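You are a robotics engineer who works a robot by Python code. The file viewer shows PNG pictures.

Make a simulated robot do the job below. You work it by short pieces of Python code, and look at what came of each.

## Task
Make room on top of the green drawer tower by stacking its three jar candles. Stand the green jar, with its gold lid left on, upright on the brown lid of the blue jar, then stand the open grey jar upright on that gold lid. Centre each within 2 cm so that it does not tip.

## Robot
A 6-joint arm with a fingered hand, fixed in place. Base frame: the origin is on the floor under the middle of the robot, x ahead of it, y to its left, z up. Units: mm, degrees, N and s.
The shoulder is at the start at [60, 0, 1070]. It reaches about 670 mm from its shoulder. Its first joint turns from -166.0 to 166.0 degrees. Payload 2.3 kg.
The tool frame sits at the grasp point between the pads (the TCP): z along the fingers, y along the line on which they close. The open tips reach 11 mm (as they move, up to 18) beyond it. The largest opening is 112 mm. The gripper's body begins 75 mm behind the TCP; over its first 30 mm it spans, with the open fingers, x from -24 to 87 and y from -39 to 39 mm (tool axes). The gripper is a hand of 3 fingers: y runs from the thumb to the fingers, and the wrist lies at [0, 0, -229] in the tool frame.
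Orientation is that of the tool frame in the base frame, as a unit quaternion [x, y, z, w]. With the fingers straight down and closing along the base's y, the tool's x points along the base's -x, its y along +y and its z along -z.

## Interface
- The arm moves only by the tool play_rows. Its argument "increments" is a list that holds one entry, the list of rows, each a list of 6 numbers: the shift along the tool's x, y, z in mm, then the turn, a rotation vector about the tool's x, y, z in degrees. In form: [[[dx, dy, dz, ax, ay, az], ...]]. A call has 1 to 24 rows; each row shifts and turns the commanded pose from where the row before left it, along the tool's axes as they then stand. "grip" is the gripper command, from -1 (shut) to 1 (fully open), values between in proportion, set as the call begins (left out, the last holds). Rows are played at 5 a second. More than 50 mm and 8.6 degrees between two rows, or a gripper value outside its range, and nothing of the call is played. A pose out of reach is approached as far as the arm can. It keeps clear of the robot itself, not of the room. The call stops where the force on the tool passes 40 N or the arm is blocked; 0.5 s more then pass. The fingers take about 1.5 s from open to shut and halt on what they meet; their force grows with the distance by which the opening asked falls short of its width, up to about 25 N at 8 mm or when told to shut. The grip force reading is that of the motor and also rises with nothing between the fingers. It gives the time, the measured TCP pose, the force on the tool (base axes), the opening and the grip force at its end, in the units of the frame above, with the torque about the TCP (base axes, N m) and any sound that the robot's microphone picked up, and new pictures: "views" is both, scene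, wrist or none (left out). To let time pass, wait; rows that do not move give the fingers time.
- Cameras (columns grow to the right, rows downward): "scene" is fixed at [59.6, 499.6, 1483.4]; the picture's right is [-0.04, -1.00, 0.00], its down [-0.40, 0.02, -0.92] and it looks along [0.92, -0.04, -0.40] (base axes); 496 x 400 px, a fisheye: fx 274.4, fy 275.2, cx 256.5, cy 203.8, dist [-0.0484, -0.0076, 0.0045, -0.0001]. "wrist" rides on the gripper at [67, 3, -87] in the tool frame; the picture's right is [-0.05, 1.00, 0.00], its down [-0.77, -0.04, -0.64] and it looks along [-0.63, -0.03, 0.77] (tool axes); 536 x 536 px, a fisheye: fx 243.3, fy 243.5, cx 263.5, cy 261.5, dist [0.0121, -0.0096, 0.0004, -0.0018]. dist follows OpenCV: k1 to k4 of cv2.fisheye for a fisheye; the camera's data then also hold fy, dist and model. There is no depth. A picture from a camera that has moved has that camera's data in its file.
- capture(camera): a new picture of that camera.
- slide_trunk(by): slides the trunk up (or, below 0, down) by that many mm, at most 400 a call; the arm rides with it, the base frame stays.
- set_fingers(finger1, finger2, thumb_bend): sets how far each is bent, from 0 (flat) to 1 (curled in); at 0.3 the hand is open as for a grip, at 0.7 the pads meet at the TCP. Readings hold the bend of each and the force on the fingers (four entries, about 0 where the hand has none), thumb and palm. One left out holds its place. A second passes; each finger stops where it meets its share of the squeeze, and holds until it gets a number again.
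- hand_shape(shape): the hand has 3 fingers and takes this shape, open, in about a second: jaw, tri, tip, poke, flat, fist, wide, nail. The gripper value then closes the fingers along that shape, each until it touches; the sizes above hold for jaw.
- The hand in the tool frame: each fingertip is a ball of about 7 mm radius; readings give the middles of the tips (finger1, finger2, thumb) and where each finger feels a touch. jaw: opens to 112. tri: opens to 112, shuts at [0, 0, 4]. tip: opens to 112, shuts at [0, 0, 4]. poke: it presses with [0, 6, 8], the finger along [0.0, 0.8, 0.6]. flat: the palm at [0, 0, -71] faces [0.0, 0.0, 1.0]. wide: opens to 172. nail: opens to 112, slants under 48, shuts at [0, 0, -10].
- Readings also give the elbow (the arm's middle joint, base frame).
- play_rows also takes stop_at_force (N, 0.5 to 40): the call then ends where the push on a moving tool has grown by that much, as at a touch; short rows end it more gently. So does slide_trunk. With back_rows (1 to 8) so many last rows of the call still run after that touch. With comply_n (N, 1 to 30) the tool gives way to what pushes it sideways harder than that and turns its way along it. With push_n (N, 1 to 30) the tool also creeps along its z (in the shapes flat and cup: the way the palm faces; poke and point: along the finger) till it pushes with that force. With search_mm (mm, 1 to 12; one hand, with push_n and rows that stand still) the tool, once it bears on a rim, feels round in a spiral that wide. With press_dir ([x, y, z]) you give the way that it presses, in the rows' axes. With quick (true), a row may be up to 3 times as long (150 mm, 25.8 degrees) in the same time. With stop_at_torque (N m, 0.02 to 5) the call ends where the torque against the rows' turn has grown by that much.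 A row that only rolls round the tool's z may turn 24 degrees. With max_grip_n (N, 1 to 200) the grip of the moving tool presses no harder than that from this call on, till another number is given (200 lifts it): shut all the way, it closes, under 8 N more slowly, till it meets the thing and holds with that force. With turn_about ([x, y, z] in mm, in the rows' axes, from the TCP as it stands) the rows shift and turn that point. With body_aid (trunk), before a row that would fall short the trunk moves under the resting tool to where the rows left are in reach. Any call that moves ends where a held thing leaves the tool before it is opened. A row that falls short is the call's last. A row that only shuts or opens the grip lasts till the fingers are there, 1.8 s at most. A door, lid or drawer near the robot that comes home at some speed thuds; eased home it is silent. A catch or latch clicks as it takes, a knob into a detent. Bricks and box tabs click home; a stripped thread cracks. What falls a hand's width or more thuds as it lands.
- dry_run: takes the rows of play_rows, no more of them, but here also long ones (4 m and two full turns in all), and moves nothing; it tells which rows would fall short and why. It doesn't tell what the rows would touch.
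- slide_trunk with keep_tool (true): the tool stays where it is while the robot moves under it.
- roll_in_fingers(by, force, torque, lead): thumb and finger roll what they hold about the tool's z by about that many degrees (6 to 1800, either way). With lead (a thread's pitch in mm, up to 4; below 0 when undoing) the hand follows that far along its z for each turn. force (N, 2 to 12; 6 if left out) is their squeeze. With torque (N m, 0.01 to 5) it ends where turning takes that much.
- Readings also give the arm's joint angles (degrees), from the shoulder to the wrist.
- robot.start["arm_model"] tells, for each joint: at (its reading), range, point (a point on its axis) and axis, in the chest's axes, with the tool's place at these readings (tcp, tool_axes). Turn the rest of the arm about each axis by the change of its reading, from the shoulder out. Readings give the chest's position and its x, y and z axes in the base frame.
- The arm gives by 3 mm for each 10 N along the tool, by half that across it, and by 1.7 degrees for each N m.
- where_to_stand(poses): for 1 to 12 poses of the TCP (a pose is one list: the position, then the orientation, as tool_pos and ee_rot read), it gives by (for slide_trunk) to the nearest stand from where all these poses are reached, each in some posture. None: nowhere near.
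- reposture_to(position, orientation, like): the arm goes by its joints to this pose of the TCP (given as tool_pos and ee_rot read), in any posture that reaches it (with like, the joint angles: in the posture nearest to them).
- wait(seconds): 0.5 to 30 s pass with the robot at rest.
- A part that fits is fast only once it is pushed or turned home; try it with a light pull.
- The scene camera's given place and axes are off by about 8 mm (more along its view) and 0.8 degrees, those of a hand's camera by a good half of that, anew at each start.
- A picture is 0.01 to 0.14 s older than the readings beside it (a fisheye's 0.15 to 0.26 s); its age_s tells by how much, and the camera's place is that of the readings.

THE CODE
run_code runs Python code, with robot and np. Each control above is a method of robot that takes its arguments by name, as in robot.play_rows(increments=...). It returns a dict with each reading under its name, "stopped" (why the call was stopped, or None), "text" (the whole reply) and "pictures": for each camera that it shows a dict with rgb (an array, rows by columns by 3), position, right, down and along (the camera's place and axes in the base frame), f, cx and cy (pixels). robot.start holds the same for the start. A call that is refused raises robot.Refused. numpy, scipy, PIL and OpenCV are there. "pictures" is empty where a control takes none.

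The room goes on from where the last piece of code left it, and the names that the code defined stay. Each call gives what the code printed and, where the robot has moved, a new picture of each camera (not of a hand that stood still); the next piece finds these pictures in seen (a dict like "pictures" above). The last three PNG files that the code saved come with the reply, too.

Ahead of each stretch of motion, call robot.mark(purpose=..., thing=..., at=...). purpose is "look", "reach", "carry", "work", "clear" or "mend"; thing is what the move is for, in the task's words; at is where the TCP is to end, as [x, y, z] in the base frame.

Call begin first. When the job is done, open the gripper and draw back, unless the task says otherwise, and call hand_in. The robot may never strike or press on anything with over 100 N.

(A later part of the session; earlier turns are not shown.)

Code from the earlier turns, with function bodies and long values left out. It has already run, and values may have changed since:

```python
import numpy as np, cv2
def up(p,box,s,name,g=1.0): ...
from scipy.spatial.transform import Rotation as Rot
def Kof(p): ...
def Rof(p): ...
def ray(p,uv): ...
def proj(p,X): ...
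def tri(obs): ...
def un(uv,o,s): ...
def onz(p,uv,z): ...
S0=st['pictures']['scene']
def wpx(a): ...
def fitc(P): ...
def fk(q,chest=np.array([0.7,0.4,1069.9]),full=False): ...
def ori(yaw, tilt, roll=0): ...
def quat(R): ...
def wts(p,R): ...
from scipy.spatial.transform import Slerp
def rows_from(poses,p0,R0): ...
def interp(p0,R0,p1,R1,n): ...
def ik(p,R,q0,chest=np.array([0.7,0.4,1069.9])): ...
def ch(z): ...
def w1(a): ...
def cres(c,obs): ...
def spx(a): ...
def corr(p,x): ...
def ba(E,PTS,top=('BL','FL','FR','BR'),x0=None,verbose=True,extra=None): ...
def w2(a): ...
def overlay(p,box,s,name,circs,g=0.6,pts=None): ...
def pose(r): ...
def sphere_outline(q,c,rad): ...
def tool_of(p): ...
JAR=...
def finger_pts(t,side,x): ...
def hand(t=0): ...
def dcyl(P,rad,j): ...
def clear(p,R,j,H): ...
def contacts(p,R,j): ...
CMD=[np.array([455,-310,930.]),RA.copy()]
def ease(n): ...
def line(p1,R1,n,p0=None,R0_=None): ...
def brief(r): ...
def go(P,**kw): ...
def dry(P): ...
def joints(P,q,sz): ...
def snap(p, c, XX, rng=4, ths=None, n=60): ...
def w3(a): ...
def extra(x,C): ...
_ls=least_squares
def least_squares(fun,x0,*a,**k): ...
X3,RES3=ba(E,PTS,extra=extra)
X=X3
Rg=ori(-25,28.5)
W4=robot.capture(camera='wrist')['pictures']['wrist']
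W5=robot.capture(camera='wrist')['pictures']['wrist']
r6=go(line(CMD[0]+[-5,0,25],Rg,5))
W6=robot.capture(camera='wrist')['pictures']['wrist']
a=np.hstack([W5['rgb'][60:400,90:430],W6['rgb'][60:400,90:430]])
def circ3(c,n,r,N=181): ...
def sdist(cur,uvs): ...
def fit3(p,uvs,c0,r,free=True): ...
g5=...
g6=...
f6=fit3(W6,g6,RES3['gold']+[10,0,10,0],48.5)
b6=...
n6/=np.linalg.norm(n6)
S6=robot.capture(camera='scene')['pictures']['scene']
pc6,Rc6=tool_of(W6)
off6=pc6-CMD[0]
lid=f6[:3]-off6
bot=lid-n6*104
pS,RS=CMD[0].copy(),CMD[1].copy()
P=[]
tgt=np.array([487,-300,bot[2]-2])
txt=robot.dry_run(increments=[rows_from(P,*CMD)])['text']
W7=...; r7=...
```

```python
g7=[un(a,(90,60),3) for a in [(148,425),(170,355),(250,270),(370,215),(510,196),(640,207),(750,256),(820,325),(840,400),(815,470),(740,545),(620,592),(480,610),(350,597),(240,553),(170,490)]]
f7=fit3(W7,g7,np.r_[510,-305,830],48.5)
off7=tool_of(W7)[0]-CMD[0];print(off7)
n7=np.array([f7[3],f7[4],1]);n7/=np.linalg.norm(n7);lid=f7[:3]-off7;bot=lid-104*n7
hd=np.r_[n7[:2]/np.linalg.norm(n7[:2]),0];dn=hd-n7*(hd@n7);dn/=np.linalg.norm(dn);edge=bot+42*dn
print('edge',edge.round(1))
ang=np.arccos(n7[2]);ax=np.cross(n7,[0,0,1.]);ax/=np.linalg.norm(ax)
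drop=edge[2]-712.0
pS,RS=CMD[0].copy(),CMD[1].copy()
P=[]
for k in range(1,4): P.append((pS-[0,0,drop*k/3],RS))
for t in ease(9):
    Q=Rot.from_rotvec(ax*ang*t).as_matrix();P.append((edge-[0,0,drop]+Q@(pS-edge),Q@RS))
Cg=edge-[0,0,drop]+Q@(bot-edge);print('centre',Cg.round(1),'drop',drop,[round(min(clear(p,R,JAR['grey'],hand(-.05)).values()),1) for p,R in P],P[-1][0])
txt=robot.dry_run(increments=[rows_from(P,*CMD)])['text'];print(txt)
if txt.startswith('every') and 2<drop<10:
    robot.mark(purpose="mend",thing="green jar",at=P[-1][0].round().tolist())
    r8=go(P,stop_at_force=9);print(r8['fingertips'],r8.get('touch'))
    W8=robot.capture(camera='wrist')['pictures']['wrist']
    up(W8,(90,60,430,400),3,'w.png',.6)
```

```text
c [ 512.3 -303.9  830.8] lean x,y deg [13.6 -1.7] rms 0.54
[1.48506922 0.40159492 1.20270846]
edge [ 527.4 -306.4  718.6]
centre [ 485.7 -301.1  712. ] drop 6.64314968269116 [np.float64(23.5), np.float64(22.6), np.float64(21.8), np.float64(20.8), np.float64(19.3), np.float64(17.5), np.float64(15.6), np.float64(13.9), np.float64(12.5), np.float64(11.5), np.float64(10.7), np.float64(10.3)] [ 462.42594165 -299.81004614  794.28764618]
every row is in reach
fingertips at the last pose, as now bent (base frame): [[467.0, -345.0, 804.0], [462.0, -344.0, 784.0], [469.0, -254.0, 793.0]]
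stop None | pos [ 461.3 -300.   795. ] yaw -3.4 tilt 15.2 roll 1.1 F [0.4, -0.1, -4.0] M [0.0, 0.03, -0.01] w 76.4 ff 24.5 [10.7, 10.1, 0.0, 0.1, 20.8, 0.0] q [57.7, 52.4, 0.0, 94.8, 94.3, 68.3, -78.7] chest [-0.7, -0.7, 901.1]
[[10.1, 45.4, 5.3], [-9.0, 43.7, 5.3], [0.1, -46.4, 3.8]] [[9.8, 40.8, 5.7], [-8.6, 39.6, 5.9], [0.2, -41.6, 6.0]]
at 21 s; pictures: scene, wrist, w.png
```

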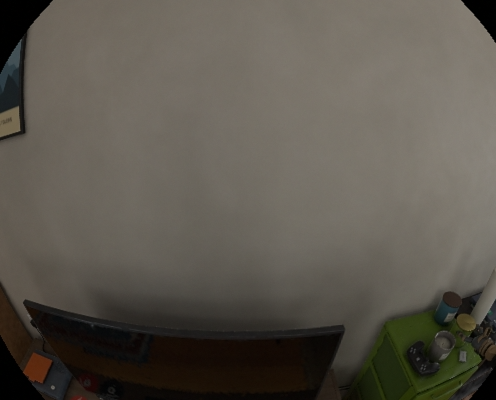

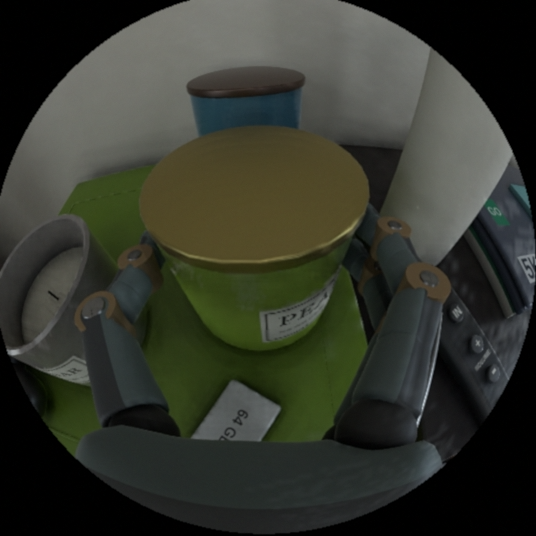

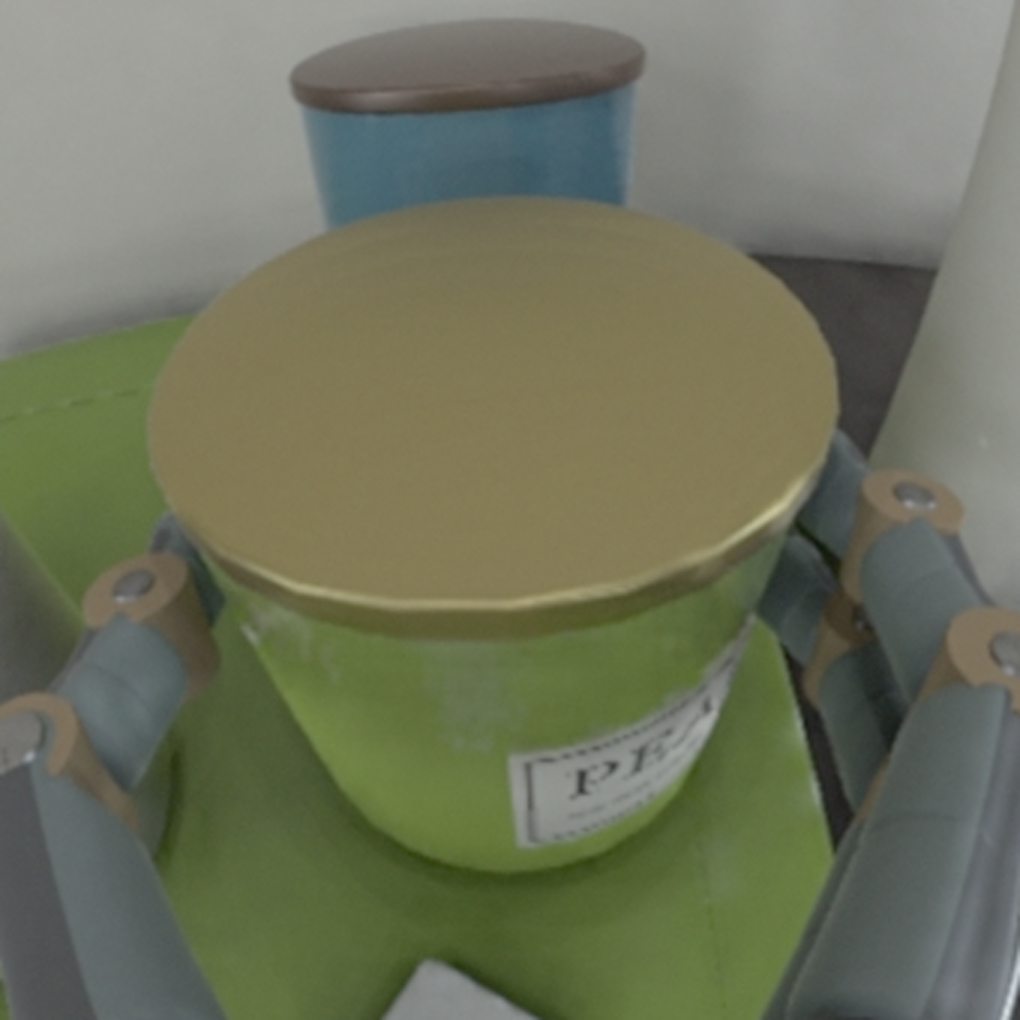

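```python
robot.mark(purpose="mend",thing="green jar",at=(CMD[0]-[0,0,4]).round().tolist())
P=[(CMD[0]-[0,0,1.5*k],CMD[1]) for k in range(1,8)]
r9=go(P,stop_at_force=3);print(r9['text'])
W9=robot.capture(camera='wrist')['pictures']['wrist']
g9=snap(W9,np.r_[Cg[:2]+off7[:2],CMD[0][2]+22,48.5],X,1,n=4)
up(W9,(90,60,430,400),3,'w.png',.6)
```

```text
stop stopped in row 3: the force on the tool changed by as much as was asked; the commanded pose now lies on the row's line, as far along as the tool got | pos [ 461.8 -299.9  794.5] yaw -3.3 tilt 15.2 roll 1.0 F [0.1, 0.2, -1.6] M [0.09, 0.04, 0.02] w 76.3 ff 24.7 [10.9, 10.0, 0.0, 0.0, 20.7, 0.1] q [57.6, 52.6, 0.0, 94.5, 94.1, 68.3, -78.5] chest [-0.7, -0.5, 901.1]
clock: 22.0
tool_pos: [461.8, -299.9, 794.5]
ee_rot: [0.794, -0.016, 0.607, 0.023]
wrist_force: [0.1, 0.2, -1.6]
moment: [0.09, 0.04, 0.02]
width: 76.3
finger_force: 24.7
shape: jaw
bend: [0.42, 0.43, 0.46]
finger forces: [10.9, 10.0, 0.0, 0.0, 20.7, 0.1]
fingertips: [[10.1, 45.4, 5.3], [-9.0, 43.7, 5.3], [0.1, -46.4, 3.8]]
touch: [[9.4, 42.6, 5.3], [-9.4, 39.5, 6.1], [0.4, -42.2, 6.0]]
joint angles: [57.6, 52.6, 0.0, 94.5, 94.1, 68.3, -78.5]
elbow: [167.5, -166.6, 1017.4]
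joints allow a turn about the tool's z of: [250.0, -90.0]
trunk travel left (down, up): [-256.0, 334.0]
chest position: [-0.7, -0.5, 901.1]
chest axes: [[1.0, 0.0, 0.0002], [0.0, 1.0, 0.0001], [-0.0002, -0.0001, 1.0]]
stopped in row 3: the force on the tool changed by as much as was asked; the commanded pose now lies on the row's line, as far along as the tool got
at 22 s; pictures: scene, wrist, w.png
```

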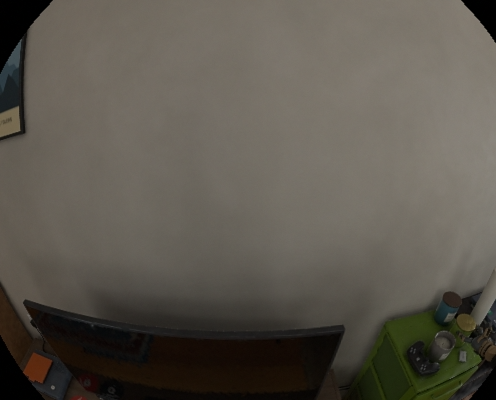

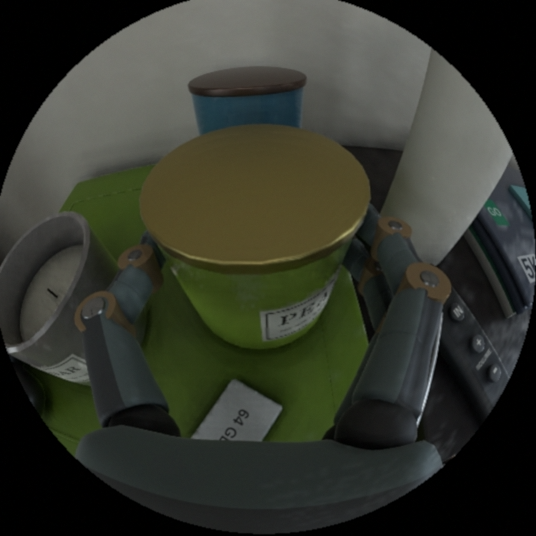

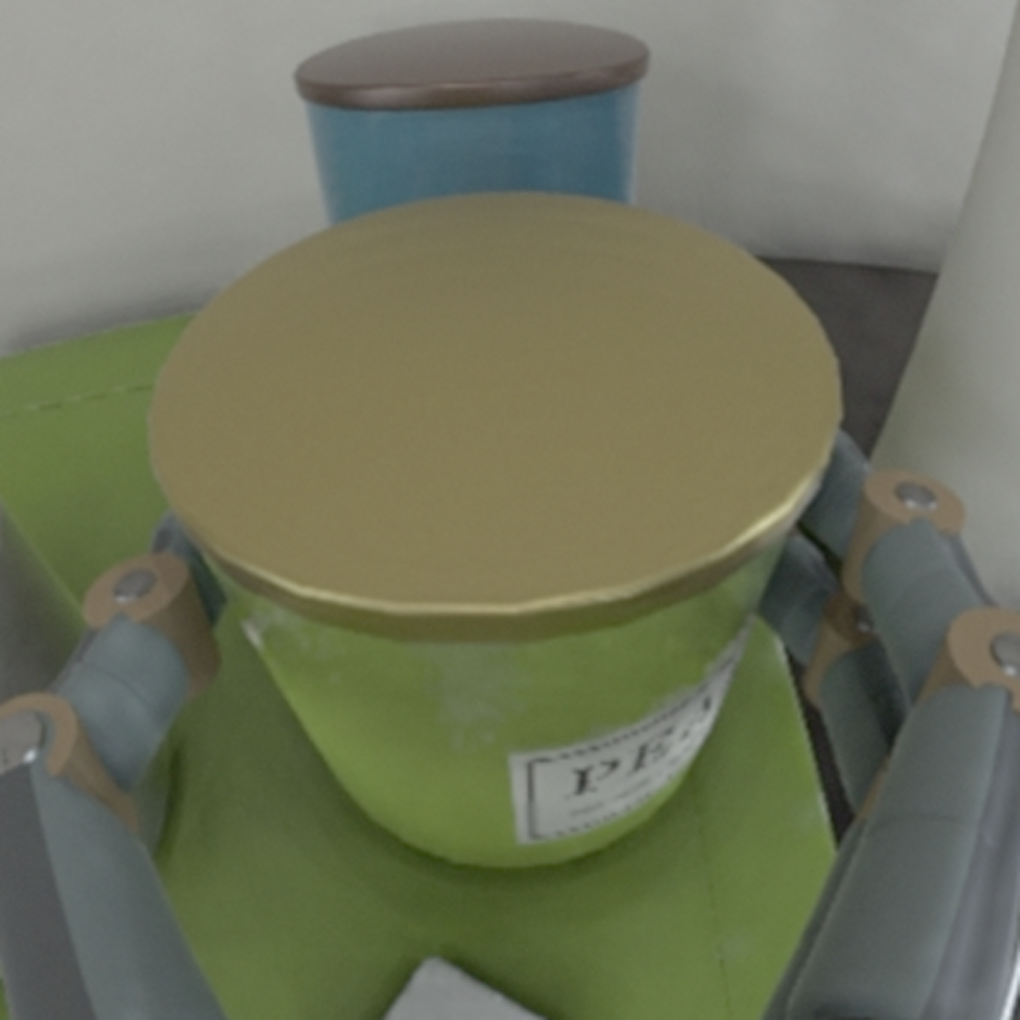

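```python
def tpt(p,uv,x):
    pp,RR=tool_of(p);q=corr(p,X);o=RR.T@(q['position']-pp);d=RR.T@ray(q,uv);return (o+d*(x-o[0])/d[0]).round(1)[1:]
o=(60,60)
for n,p,D in [('open .27/.26',W4,dict(tj1=(123,735),tj1in=(200,715),tj1out=(65,775),tj2=(138,596),tj2in=(188,575),tb=(240,1065),tbin=(330,1045),fj1=(1113,657),fj1in=(1045,640),fj2=(1082,510),fj2in=(1035,497),fb=(945,1065),fbin=(875,1015))),
  ('load .38/.39',W5,dict(tj1=(90,750),tj1in=(158,730),tj1out=(35,785),tj2=(172,595),fj1=(1125,663),fj1in=(1055,645),fj2=(1038,503)))]:
    print(n,{k:tuple(tpt(p,un(v,o,3),(10 if k[0]=='t' else 19) if 'j' in k else (5 if k[0]=='t' else 15))) for k,v in D.items()})
print({k:tuple(tpt(W9,un(v,(90,60),3),10 if k[0]=='t' else 19)) for k,v in dict(tj1=(10,738),tj2=(135,585),fj1=(1012,652),fj2=(915,495)).items()})
g9=[un(a,(90,60),3) for a in [(149,425),(171,352),(250,268),(370,212),(510,192),(640,203),(750,252),(822,322),(842,400),(817,472),(740,548),(620,595),(480,612),(350,600),(240,555),(170,490)]]
f9=fit3(W9,g9,np.r_[487,-301,816],48.5);print(tool_of(W9)[0],CMD[0])
```

```text
open .27/.26 {'tj1': (np.float64(-46.0), np.float64(-42.5)), 'tj1in': (np.float64(-37.2), np.float64(-39.4)), 'tj1out': (np.float64(-51.2), np.float64(-48.4)), 'tj2': (np.float64(-57.2), np.float64(-19.1)), 'tj2in': (np.float64(-50.9), np.float64(-15.1)), 'tb': (np.float64(-24.2), np.float64(-71.5)), 'tbin': (np.float64(-17.0), np.float64(-68.6)), 'fj1': (np.float64(47.9), np.float64(-44.5)), 'fj1in': (np.float64(41.7), np.float64(-41.8)), 'fj2': (np.float64(58.0), np.float64(-20.9)), 'fj2in': (np.float64(52.7), np.float64(-18.3)), 'fb': (np.float64(23.8), np.float64(-73.5)), 'fbin': (np.float64(20.0), np.float64(-69.5))}
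load .38/.39 {'tj1': (np.float64(-49.5), np.float64(-44.9)), 'tj1in': (np.float64(-41.6), np.float64(-41.6)), 'tj1out': (np.float64(-54.9), np.float64(-50.1)), 'tj2': (np.float64(-51.3), np.float64(-19.3)), 'fj1': (np.float64(48.8), np.float64(-45.3)), 'fj1in': (np.float64(42.4), np.float64(-42.5)), 'fj2': (np.float64(52.4), np.float64(-19.6))}
{'tj1': (np.float64(-49.0), np.float64(-43.2)), 'tj2': (np.float64(-43.7), np.float64(-17.8)), 'fj1': (np.float64(47.0), np.float64(-43.8)), 'fj2': (np.float64(48.7), np.float64(-18.0))}
c [ 485.7 -302.2  816.3] lean x,y deg [-0.5  0.2] rms 0.49
[ 462.64069554 -300.61909229  794.30252146] [ 461.8 -299.9  794.5]
at 22 s; pictures: none, as the robot has not moved
```

```python
off9=tool_of(W9)[0]-CMD[0]
JAR['green']=np.r_[f9[:3]-off9,48.5];print(JAR['green'])
Rg=ori(0,9);pg=np.r_[JAR['green'][:2],JAR['green'][2]-38]+Rg[:,2]*10
pS=CMD[0].copy();P=line(pg,Rg,7)
P=[(np.r_[p[:2],pS[2]+(pg[2]-pS[2])*t**1.5],R) for (p,R),t in zip(P,ease(7))]
print(pg,[round(min(clear(p,R,JAR['grey'],hand(-.14)).values()),1) for p,R in [tuple(CMD)]+P])
txt=robot.dry_run(increments=[rows_from(P,*CMD)])['text'];print(txt)
if txt.startswith('every'):
    robot.mark(purpose="mend",thing="green jar",at=pg.round().tolist())
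    r=robot.set_fingers(finger1=0.21,finger2=0.21,thumb_bend=0.22);brief(r);print(r['fingertips'])
    r10=go(P,stop_at_force=4)
    W10=robot.capture(camera='wrist')['pictures']['wrist']
    overlay(W10,(30,30,510,460),2,'o1.png',[np.r_[f9[:3],48.5],RES3['grey']])
```

```text
[ 484.88242904 -301.45662679  816.54519179   48.5       ]
[ 494.75931244 -301.45662679  776.98084714] [np.float64(4.9), np.float64(5.6), np.float64(7.0), np.float64(9.0), np.float64(11.4), np.float64(13.7), np.float64(15.7), np.float64(16.9)]
every row is in reach
fingertips at the last pose, as now bent (base frame): [[502.0, -347.0, 785.0], [499.0, -346.0, 765.0], [500.0, -256.0, 775.0]]
stop None | pos [ 462.9 -299.2  793.5] yaw -3.4 tilt 15.2 roll 1.2 F [-0.9, 0.0, 0.7] M [-0.01, 0.02, 0.03] w 119.3 ff 0.0 [0.1, 0.0, 0.0, 0.1, 0.1, 0.0] q [57.5, 52.6, 0.0, 94.7, 94.5, 68.4, -79.0] chest [-0.9, 0.7, 901.5]
[[9.9, 69.4, 0.7], [-10.1, 68.9, 1.3], [-0.2, -64.5, 0.9]]
stop None | pos [ 496.1 -301.4  777. ] yaw -0.2 tilt 9.2 roll -0.1 F [-0.6, -0.3, 0.3] M [-0.01, 0.01, -0.02] w 127.1 ff 0.1 [0.0, 0.1, 0.1, 0.2, 0.0, 0.1] q [55.1, 65.6, 0.0, 79.0, 93.9, 74.0, -78.3] chest [-0.8, 0.6, 901.5]
at 25 s; pictures: scene, wrist, o1.png
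```

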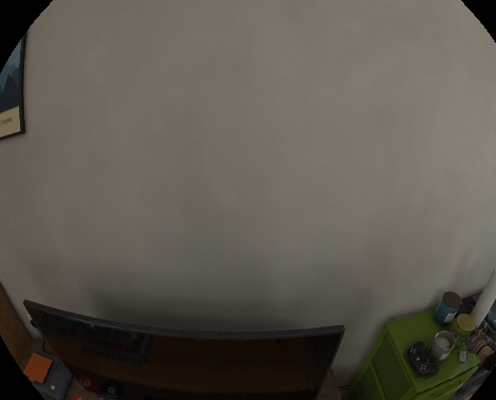

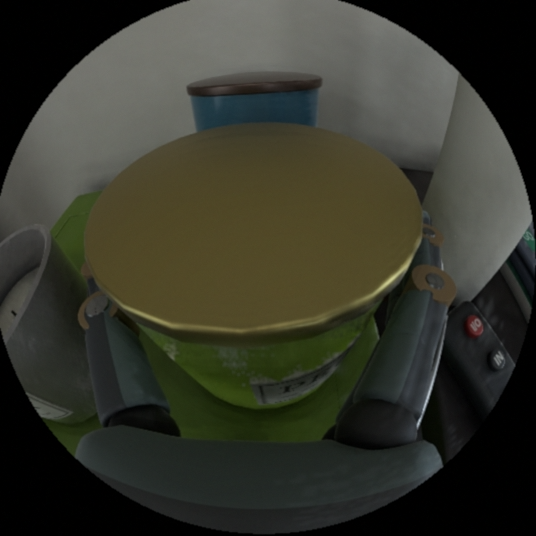

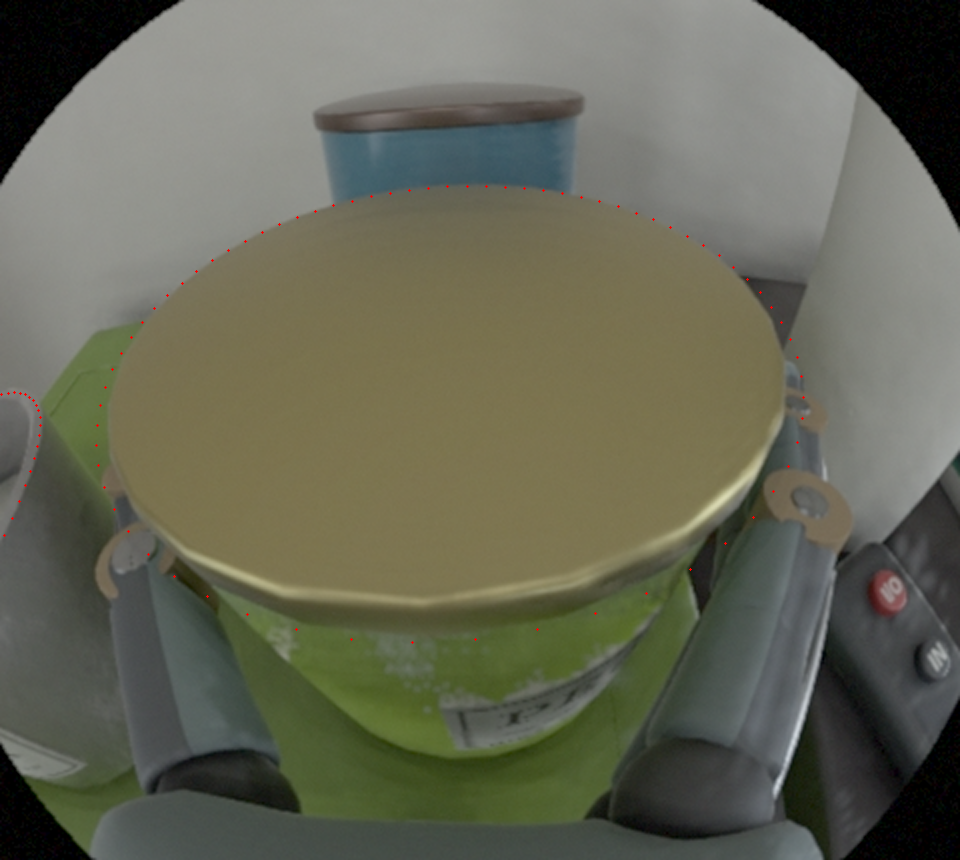

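```python
g10=[un(a,(30,30),2) for a in [(109,415),(125,355),(180,287),(280,225),(380,193),(470,184),(580,197),(680,235),(750,290),(785,370),(775,440),(720,510),(630,560),(520,592),(410,602),(290,593),(190,550),(130,490)]]
f10=fit3(W10,g10,np.r_[487,-301,816],48.5);f10b=fit3(W10,g10,np.r_[487,-301,816],48.5,False)
def intool(p,f):
    pp,RR=tool_of(p);n=np.array([f[3],f[4],1]);n/=np.linalg.norm(n);c=RR.T@(f[:3]-pp);nt=RR.T@n
    a=c-nt*c[0]/nt[0];print('axis crosses finger plane at',a.round(1),'top above',(c[0]/nt[0]).round(1),'axis in tool',nt.round(3));return c,nt
intool(W10,f10);intool(W10,f10b);print(tool_of(W10)[0]-CMD[0])
```

```text
c [ 489.  -302.   815.5] lean x,y deg [ 0.1 -0.2] rms 0.65
c [ 489.  -301.9  815.5] lean x,y deg [ 0. -0.] rms 0.67
axis crosses finger plane at [ 0.   0.8 -9.1] top above 37.0 axis in tool [ 0.987  0.004 -0.159]
axis crosses finger plane at [ 0.   0.9 -9.1] top above 37.0 axis in tool [ 0.987  0.001 -0.16 ]
[3.20480229 0.38798691 0.06080379]
at 25 s; pictures: none, as the robot has not moved
```

```python
robot.mark(purpose="reach",thing="green jar",at=CMD[0].round().tolist())
r11=go([tuple(CMD)]*3,grip=-1);print(r11['fingertips'],r11.get('touch'))
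W11=robot.capture(camera='wrist')['pictures']['wrist']
pgrip=CMD[0].copy()
if r11['width']>85:
    robot.mark(purpose="carry",thing="green jar",at=[622,-303,896])
    r12=go(line(CMD[0]+[0,0,30],Rg,5));print(r12['fingertips'],r12.get('touch'))
    W12=robot.capture(camera='wrist')['pictures']['wrist']
    a=np.hstack([W11['rgb'][60:440,70:450],W12['rgb'][60:440,70:450]]);up(a,(0,0,760,380),2,'w.png',.6)
```

```text
stop None | pos [ 495.9 -301.5  777. ] yaw -0.1 tilt 9.2 roll -0.1 F [0.5, -0.5, 0.5] M [0.0, 0.03, 0.01] w 93.7 ff 0.1 [0.0, 0.1, 0.0, 0.0, 0.3, 0.1] q [55.1, 65.5, 0.0, 79.1, 93.9, 74.0, -78.4] chest [-0.8, 0.7, 901.5]
[[9.4, 51.0, 5.2], [-9.6, 50.6, 5.4], [-0.5, -55.2, 4.2]] None
stop None | pos [ 495.1 -302.3  806.5] yaw -0.2 tilt 9.1 roll -0.1 F [-0.9, 0.0, -4.2] M [0.03, -0.06, 0.0] w 82.9 ff 24.9 [14.3, 15.2, 0.0, 0.1, 29.4, 0.1] q [55.1, 59.9, 0.0, 81.8, 92.9, 72.5, -74.7] chest [-0.4, 0.4, 901.5]
[[9.2, 46.7, 3.9], [-9.8, 49.5, 4.3], [0.1, -48.6, 4.1]] [[8.9, 43.4, 2.3], [-10.3, 46.3, 1.2], [0.3, -45.7, -8.3]]
at 28 s; pictures: scene, wrist, w.png
```

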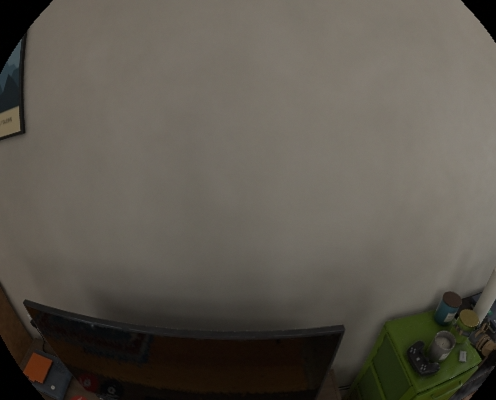

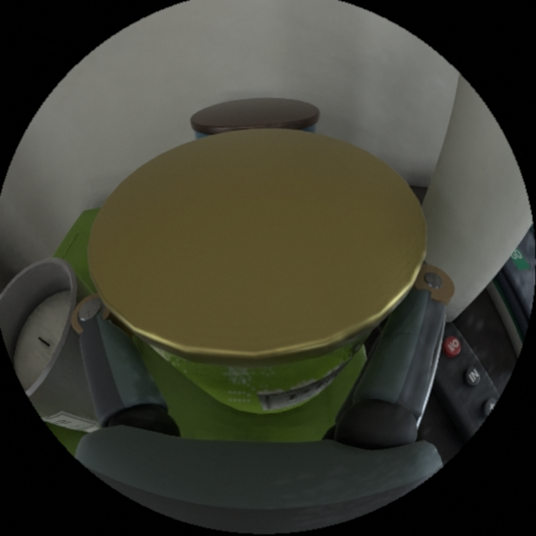

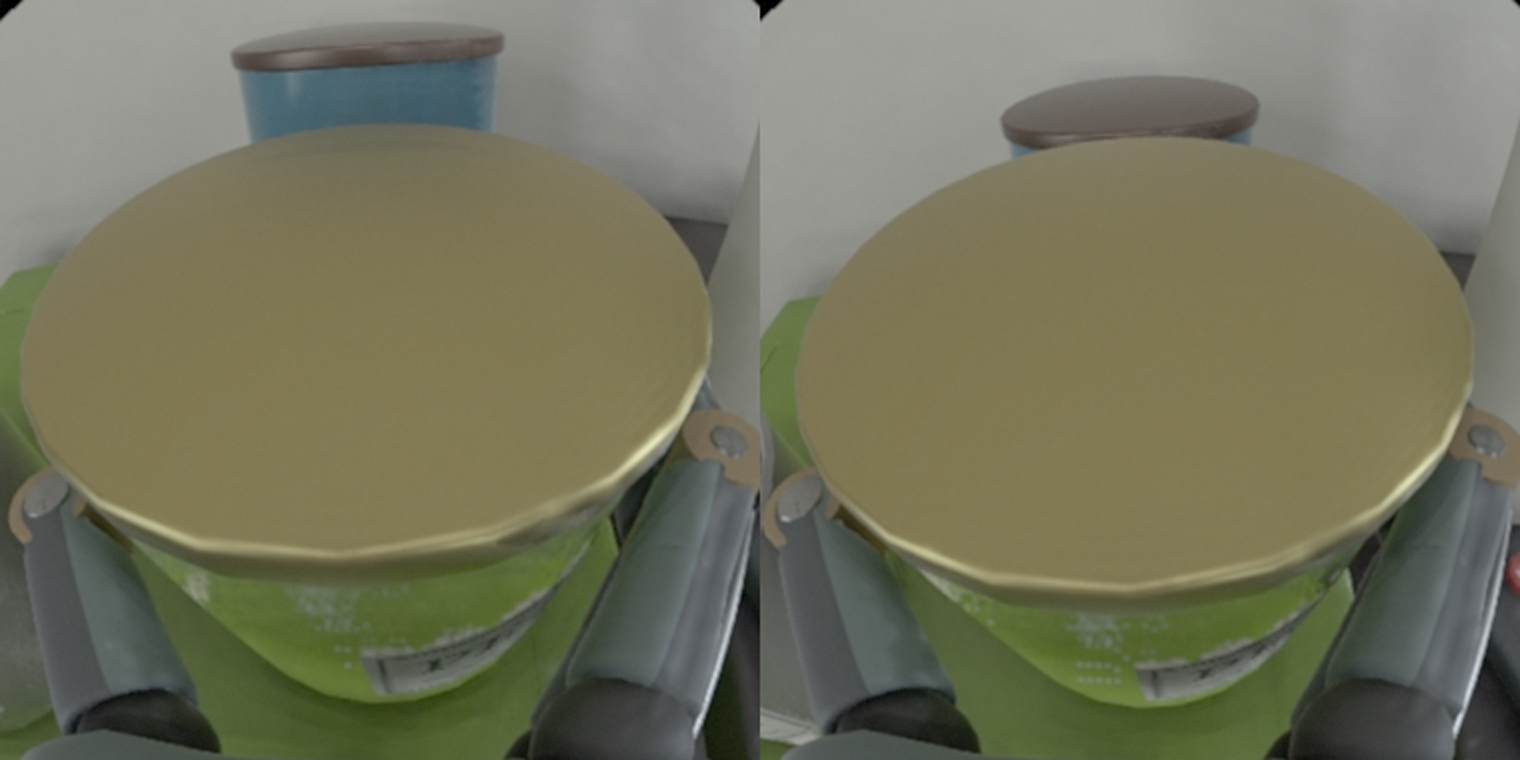

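```python
g12=[un((a[0]-760,a[1]),(70,60),2) for a in [(796,380),(808,320),(860,250),(950,185),(1060,146),(1160,137),(1270,152),(1370,195),(1440,260),(1472,335),(1468,395),(1428,465),(1350,528),(1250,570),(1130,590),(990,580),(895,545),(825,475)]]
f12=fit3(W12,g12,np.r_[487,-301,846],48.5);c12,nt12=intool(W12,f12);print(tool_of(W12)[0]-CMD[0])
n12=np.array([f12[3],f12[4],1]);n12/=np.linalg.norm(n12)
overlay(W12,(70,60,450,440),3,'o1.png',[RES3['brown']],pts=np.vstack([circ3(f12[:3],n12,48.5,40),circ3(f12[:3]-n12*102,n12,45,40),circ3(f12[:3]-n12*50,n12,46.5,40)]))
S12=robot.capture(camera='scene')['pictures']['scene']
up(np.hstack([S0['rgb'][280:380,406:496],S12['rgb'][280:380,406:496]]),(0,0,180,100),7,'s.png',.6)
```

```text
c [ 485.2 -303.6  841.3] lean x,y deg [-0.3  0. ] rms 0.78
axis crosses finger plane at [  0.    1.7 -11.5] top above 33.9 axis in tool [ 0.986 -0.001 -0.166]
[ 2.06008627 -0.50340945 -1.47350946]
at 28 s; pictures: o1.png, s.png
```

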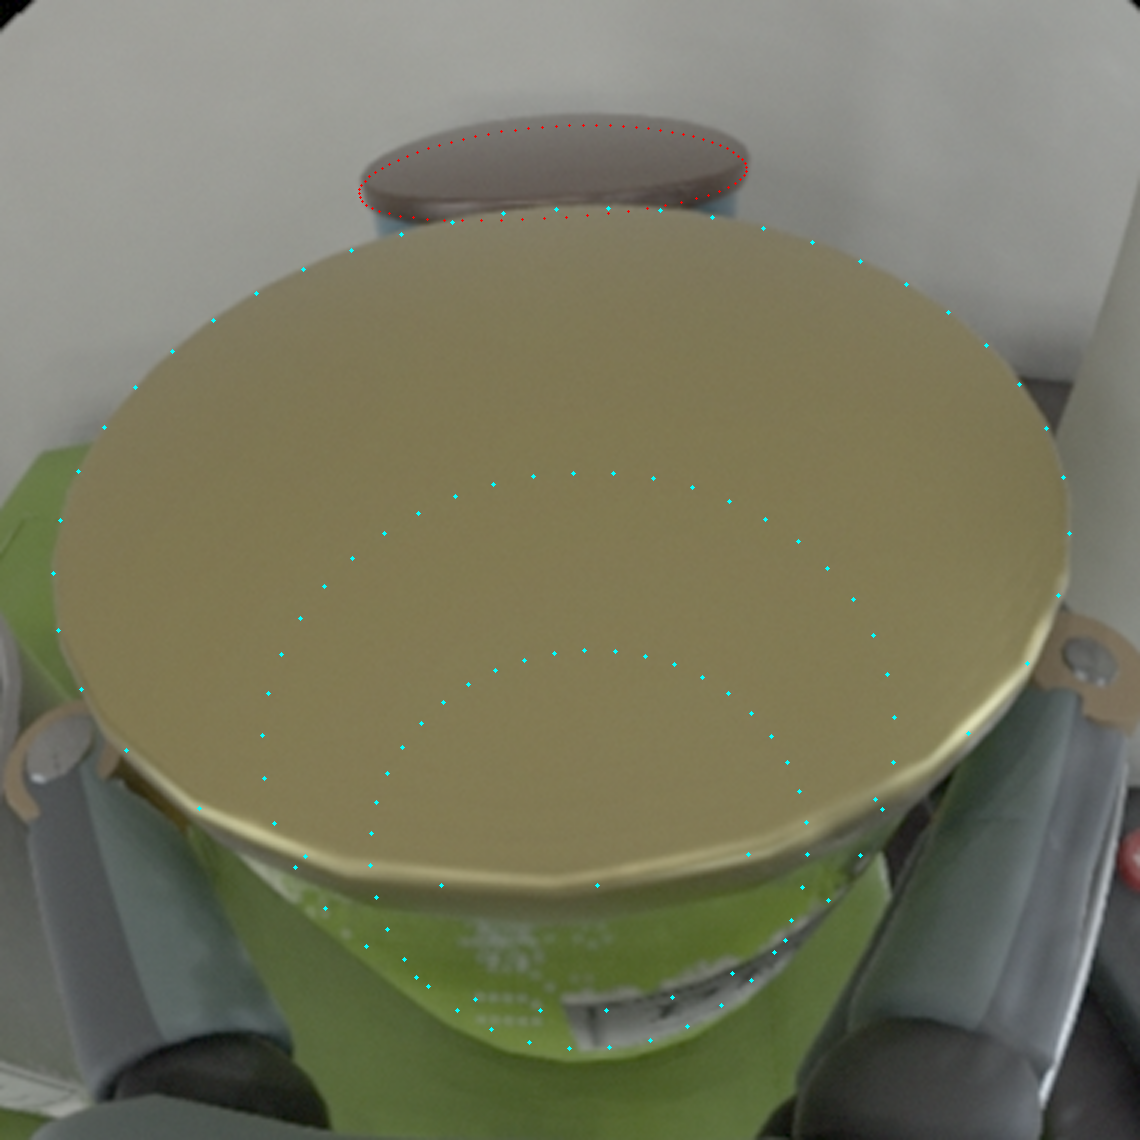

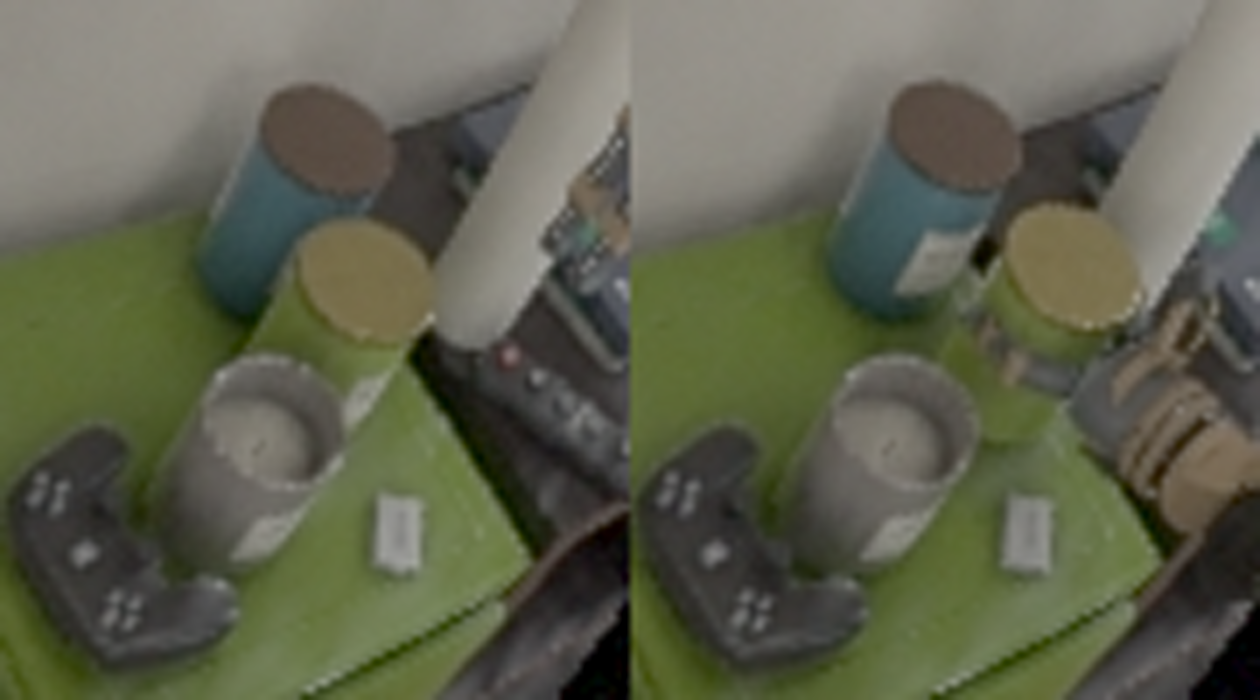

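```python
c0=np.array([616,-300.5,831.5,48.2]);obs=[]
for p in (W6,W7,W8,W10,W12):
    hd=np.degrees(np.arctan2(*(c0[:2]-p['position'][:2])[::-1]))
    obs.append((p,snap(p,c0,X,3,ths=np.radians(hd+np.linspace(-100,100,21)))))
def fb(x): return np.concatenate([sdist(proj(corr(p,X),circ3(x,[0,0,1],48.2)),uv) for p,uv in obs])
s=_ls(fb,c0[:3],loss='soft_l1');print(s.x.round(1),np.sqrt((s.fun**2).mean()))
print([ (tool_of(p)[0]-np.array(r['tool_pos'])).round(1) for p,r in ((W6,r6),(W7,r7),(W8,r8),(W10,r10),(W12,r12))])
BL=s.x-[1.8,0,0];JAR['blue']=np.r_[BL,48.3]
Rp=ori(-21,8.8);axp=np.array([0,1.7,-11.5])
pp=np.r_[BL[:2],BL[2]+70]-Rp@axp;print('place',pp.round(1))
hovp=pp+[0,0,14]
pS,RS=CMD[0].copy(),CMD[1].copy();sl=Slerp([0,1],Rot.from_matrix([RS,Rp]))
B=np.array([pS,pS+[0,3,125],[525,-300,hovp[2]+25],hovp]);P=[]
for t in ease(18):
    p=(1-t)**3*B[0]+3*t*(1-t)**2*B[1]+3*t*t*(1-t)*B[2]+t**3*B[3];R=sl(t**1.5).as_matrix();P.append((p,R))
for p,R in P:
    a=p+R@axp;print(p.round(),'gap h %.0f v %.0f'%(np.hypot(*(a[:2]-BL[:2]))-96,a[2]-70-BL[2]),'grey %.0f'%min(clear(p,R,JAR['grey'],hand(.1)).values()),end=' | ')
q=joints(P+[(pp,Rp)],np.array(r12['joint angles']),901)
dry(P+[(pp,Rp)])
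```

```text
[ 618.7 -300.4  832.3] 0.9515443208373433
[array([ 0.9,  1.2, -1. ]), array([ 0.9, -0.6,  0.7]), array([ 2.5, -0.2,  0.4]), array([1.9, 0.3, 0. ]), array([ 1.7,  0.3, -1. ])]
place [ 628.1 -302.9  900.6]
[ 495. -301.  816.] gap h 37 v -84 grey 31 | [ 495. -301.  829.] gap h 37 v -72 grey 39 | [ 496. -301.  843.] gap h 36 v -58 grey 50 | [ 497. -300.  858.] gap h 35 v -42 grey 63 | [ 500. -300.  873.] gap h 33 v -27 grey 77 | [ 503. -300.  887.] gap h 29 v -13 grey 90 | [ 508. -300.  899.] gap h 24 v -1 grey 99 | [ 515. -300.  909.] gap h 18 v 9 grey 107 | [ 523. -300.  917.] gap h 10 v 16 grey 114 | [ 533. -300.  922.] gap h -0 v 22 grey 118 | [ 544. -300.  925.] gap h -12 v 25 grey 121 | [ 557. -301.  926.] gap h -24 v 25 grey 120 | [ 570. -301.  925.] gap h -38 v 25 grey 117 | [ 584. -302.  924.] gap h -52 v 23 grey 114 | [ 598. -302.  921.] gap h -65 v 21 grey 111 | [ 610. -302.  919.] gap h -78 v 18 grey 108 | [ 620. -303.  916.] gap h -88 v 16 grey 106 | [ 628. -303.  915.] gap h -96 v 14 grey 105 | [ 495. -301.  816.] [ 55.  58.   0.  83.  93.  73. -74.] 0.0
[ 495. -301.  829.] [ 55.  55.   0.  85.  93.  72. -73.] 0.0
[ 496. -301.  843.] [ 55.  53.   0.  86.  93.  70. -71.] 0.0
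[ 497. -300.  858.] [ 55.  50.   0.  86.  93.  69. -68.] 0.0
[ 500. -300.  873.] [ 54.  47.   0.  87.  94.  67. -66.] 0.0
[ 503. -300.  887.] [ 53.  45.   0.  87.  95.  64. -63.] 0.0
[ 508. -300.  899.] [ 52.  43.   0.  87.  97.  61. -61.] 0.0
[ 515. -300.  909.] [ 50.  41.   0.  87.  99.  58. -59.] 0.0
[ 523. -300.  917.] [ 49.  41.   0.  86. 102.  54. -58.] 0.0
[ 533. -300.  922.] [ 47.  41.   0.  84. 105.  50. -56.] 0.0
[ 544. -300.  925.] [ 45.  41.   0.  82. 109.  46. -56.] 0.0
[ 557. -301.  926.] [ 42.  43.   0.  79. 113.  42. -55.] 0.0
[ 570. -301.  925.] [ 40.  45.   0.  76. 117.  38. -56.] 0.0
[ 584. -302.  924.] [ 38.  47.   0.  72. 122.  33. -56.] 0.0
[ 598. -302.  921.] [ 36.  50.   0.  67. 126.  29. -56.] 0.0
[ 610. -302.  919.] [ 34.  53.   0.  62. 129.  25. -56.] 0.0
[ 620. -303.  916.] [ 33.  56.   0.  57. 131.  21. -55.] 0.0
[ 628. -303.  915.] [ 32.  58.   0.  52. 132.  18. -54.] 0.0
[ 628. -303.  901.] [ 32.  60.   0.  53. 137.  20. -60.] 0.0
every row is in reach
fingertips at the last pose, as now bent (base frame): [[617.0, -349.0, 909.0], [614.0, -350.0, 890.0], [650.0, -259.0, 899.0]]
at 28 s; pictures: scene, wrist
```

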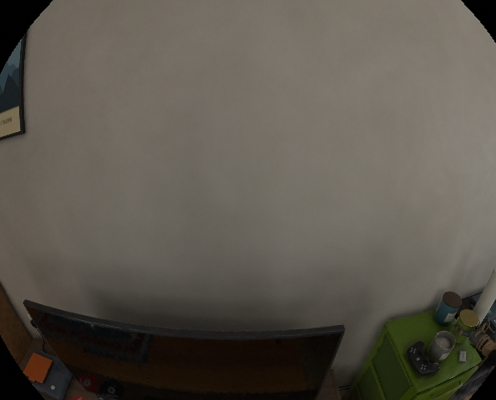

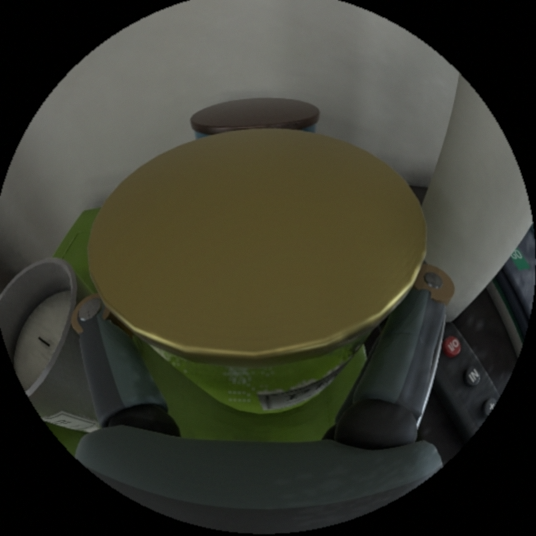

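```python
BL=np.array([615.3,-300.4,831.5]);JAR['blue']=np.r_[BL,48.3]
pp=np.r_[BL[:2],BL[2]+70]-Rp@axp;hovp=pp+[0,0,15]
B=np.array([pS,pS+[0,3,125],[525,-300,hovp[2]+25],hovp]);P=[]
for t in ease(16):
    P.append(((1-t)**3*B[0]+3*t*(1-t)**2*B[1]+3*t*t*(1-t)*B[2]+t**3*B[3],sl(t**1.5).as_matrix()))
robot.mark(purpose="carry",thing="green jar",at=pp.round().tolist())
r13=go(P);print(r13['fingertips'],r13.get('touch'))
W13=robot.capture(camera='wrist')['pictures']['wrist'];S13=robot.capture(camera='scene')['pictures']['scene']
pt,Rt=tool_of(W13);cl=pt+Rt@c12;nl=Rt@nt12;print('lid',cl.round(1),nl.round(3),pt-CMD[0])
overlay(W13,(70,60,450,440),3,'o1.png',[BL.tolist()+[48.3]],pts=circ3(cl,nl,48.5,40))
overlay(S13,(406,240,496,350),9,'s.png',[np.r_[BL+[1.8,0,0],48.3]],pts=np.vstack([circ3(cl,nl,48.5,24)]))
```

```text
stop None | pos [ 628.3 -304.3  914.7] yaw -21.2 tilt 8.9 roll 0.1 F [-0.5, 0.4, -4.0] M [0.0, -0.04, -0.02] w 82.7 ff 24.8 [14.3, 15.0, 0.0, 0.0, 29.5, 0.0] q [32.1, 59.2, 0.0, 50.4, 129.0, 17.5, -50.7] chest [0.7, -0.1, 901.9]
[[9.2, 46.7, 3.9], [-9.8, 49.5, 4.3], [0.1, -48.6, 4.1]] [[9.5, 42.9, 2.2], [-10.2, 45.4, -0.6], [-0.3, -46.2, -8.8]]
lid [ 617.5 -301.2  949.3] [-0.007  0.008  1.   ] [ 2.50477823 -1.18339653 -1.23356971]
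at 32 s; pictures: scene, wrist, o1.png, s.png
```

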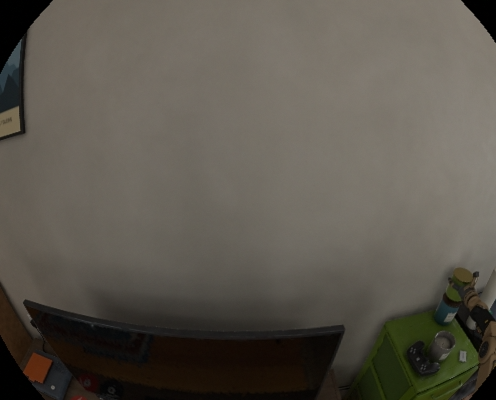

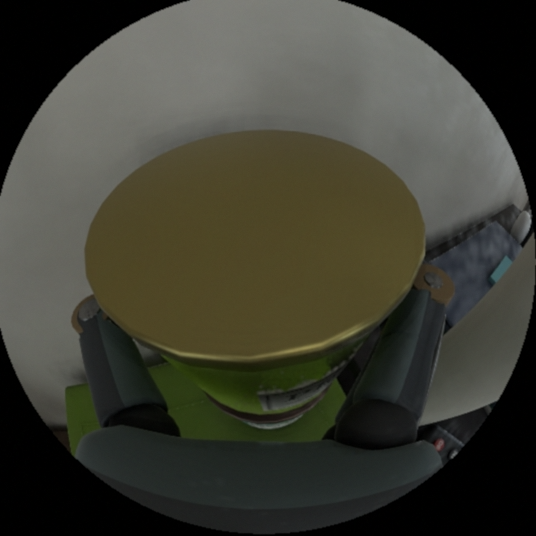

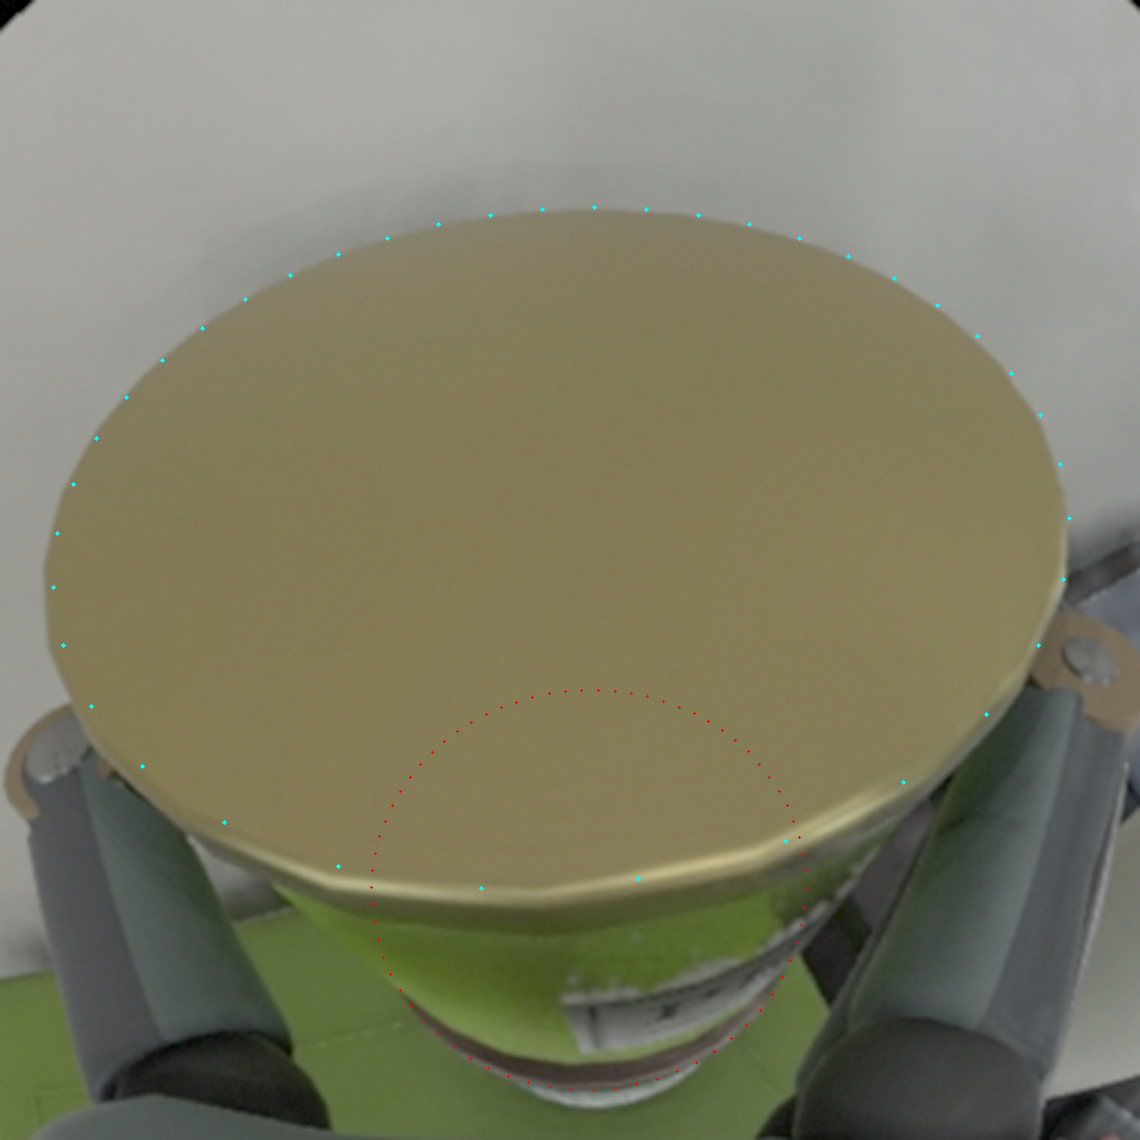

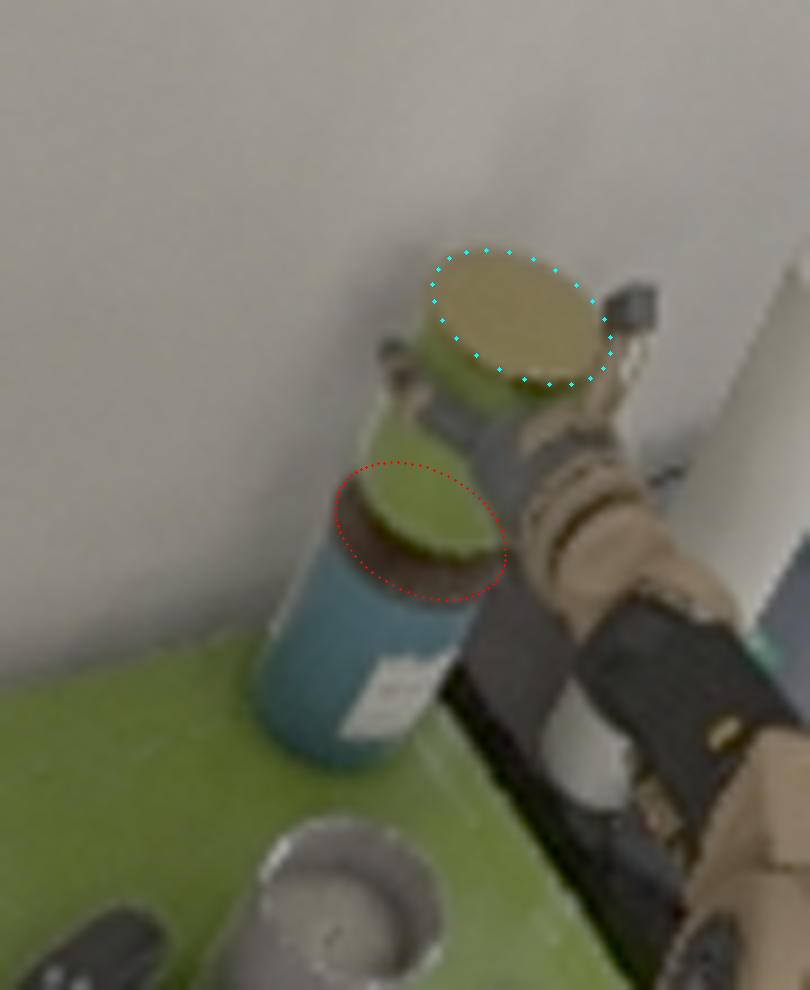

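```python
robot.mark(purpose="carry",thing="green jar",at=pp.round().tolist())
dz=[4,8,11,13,14.5,16,17.5,19,20.5,22]
P=[(CMD[0]+[-1,0.5,-d],CMD[1]) for d in dz]
r14=go(P,stop_at_force=4.5);print(r14['text'])
W14=robot.capture(camera='wrist')['pictures']['wrist'];S14=robot.capture(camera='scene')['pictures']['scene']
up(S14,(406,240,496,350),9,'s.png',.6)
```

```text
stop None | pos [ 626.4 -302.5  892.7] yaw -20.8 tilt 9.0 roll 0.1 F [-0.7, -0.2, -4.2] M [0.02, -0.1, 0.0] w 82.7 ff 25.1 [14.4, 15.0, 0.1, 0.1, 29.6, 0.0] q [32.0, 60.6, 0.0, 53.4, 137.9, 21.4, -62.0] chest [0.6, -0.1, 901.9]
clock: 34.1
tool_pos: [626.4, -302.5, 892.7]
ee_rot: [0.748, -0.137, 0.639, 0.118]
wrist_force: [-0.7, -0.2, -4.2]
moment: [0.02, -0.1, 0.0]
width: 82.7
finger_force: 25.1
shape: jaw
bend: [0.42, 0.4, 0.4]
finger forces: [14.4, 15.0, 0.1, 0.1, 29.6, 0.0]
fingertips: [[9.2, 46.7, 3.9], [-9.8, 49.5, 4.3], [0.1, -48.6, 4.1]]
touch: [[7.9, 42.7, 1.3], [-9.6, 45.7, 0.0], [0.0, -45.5, -9.0]]
joint angles: [32.0, 60.6, 0.0, 53.4, 137.9, 21.4, -62.0]
elbow: [240.5, -114.8, 986.4]
joints allow a turn about the tool's z of: [230.0, -110.0]
trunk travel left (down, up): [-256.0, 334.0]
chest position: [0.6, -0.1, 901.9]
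chest axes: [[1.0, 0.0, -0.0004], [0.0, 1.0, 0.0], [0.0004, 0.0, 1.0]]
at 34 s; pictures: scene, wrist, s.png
```

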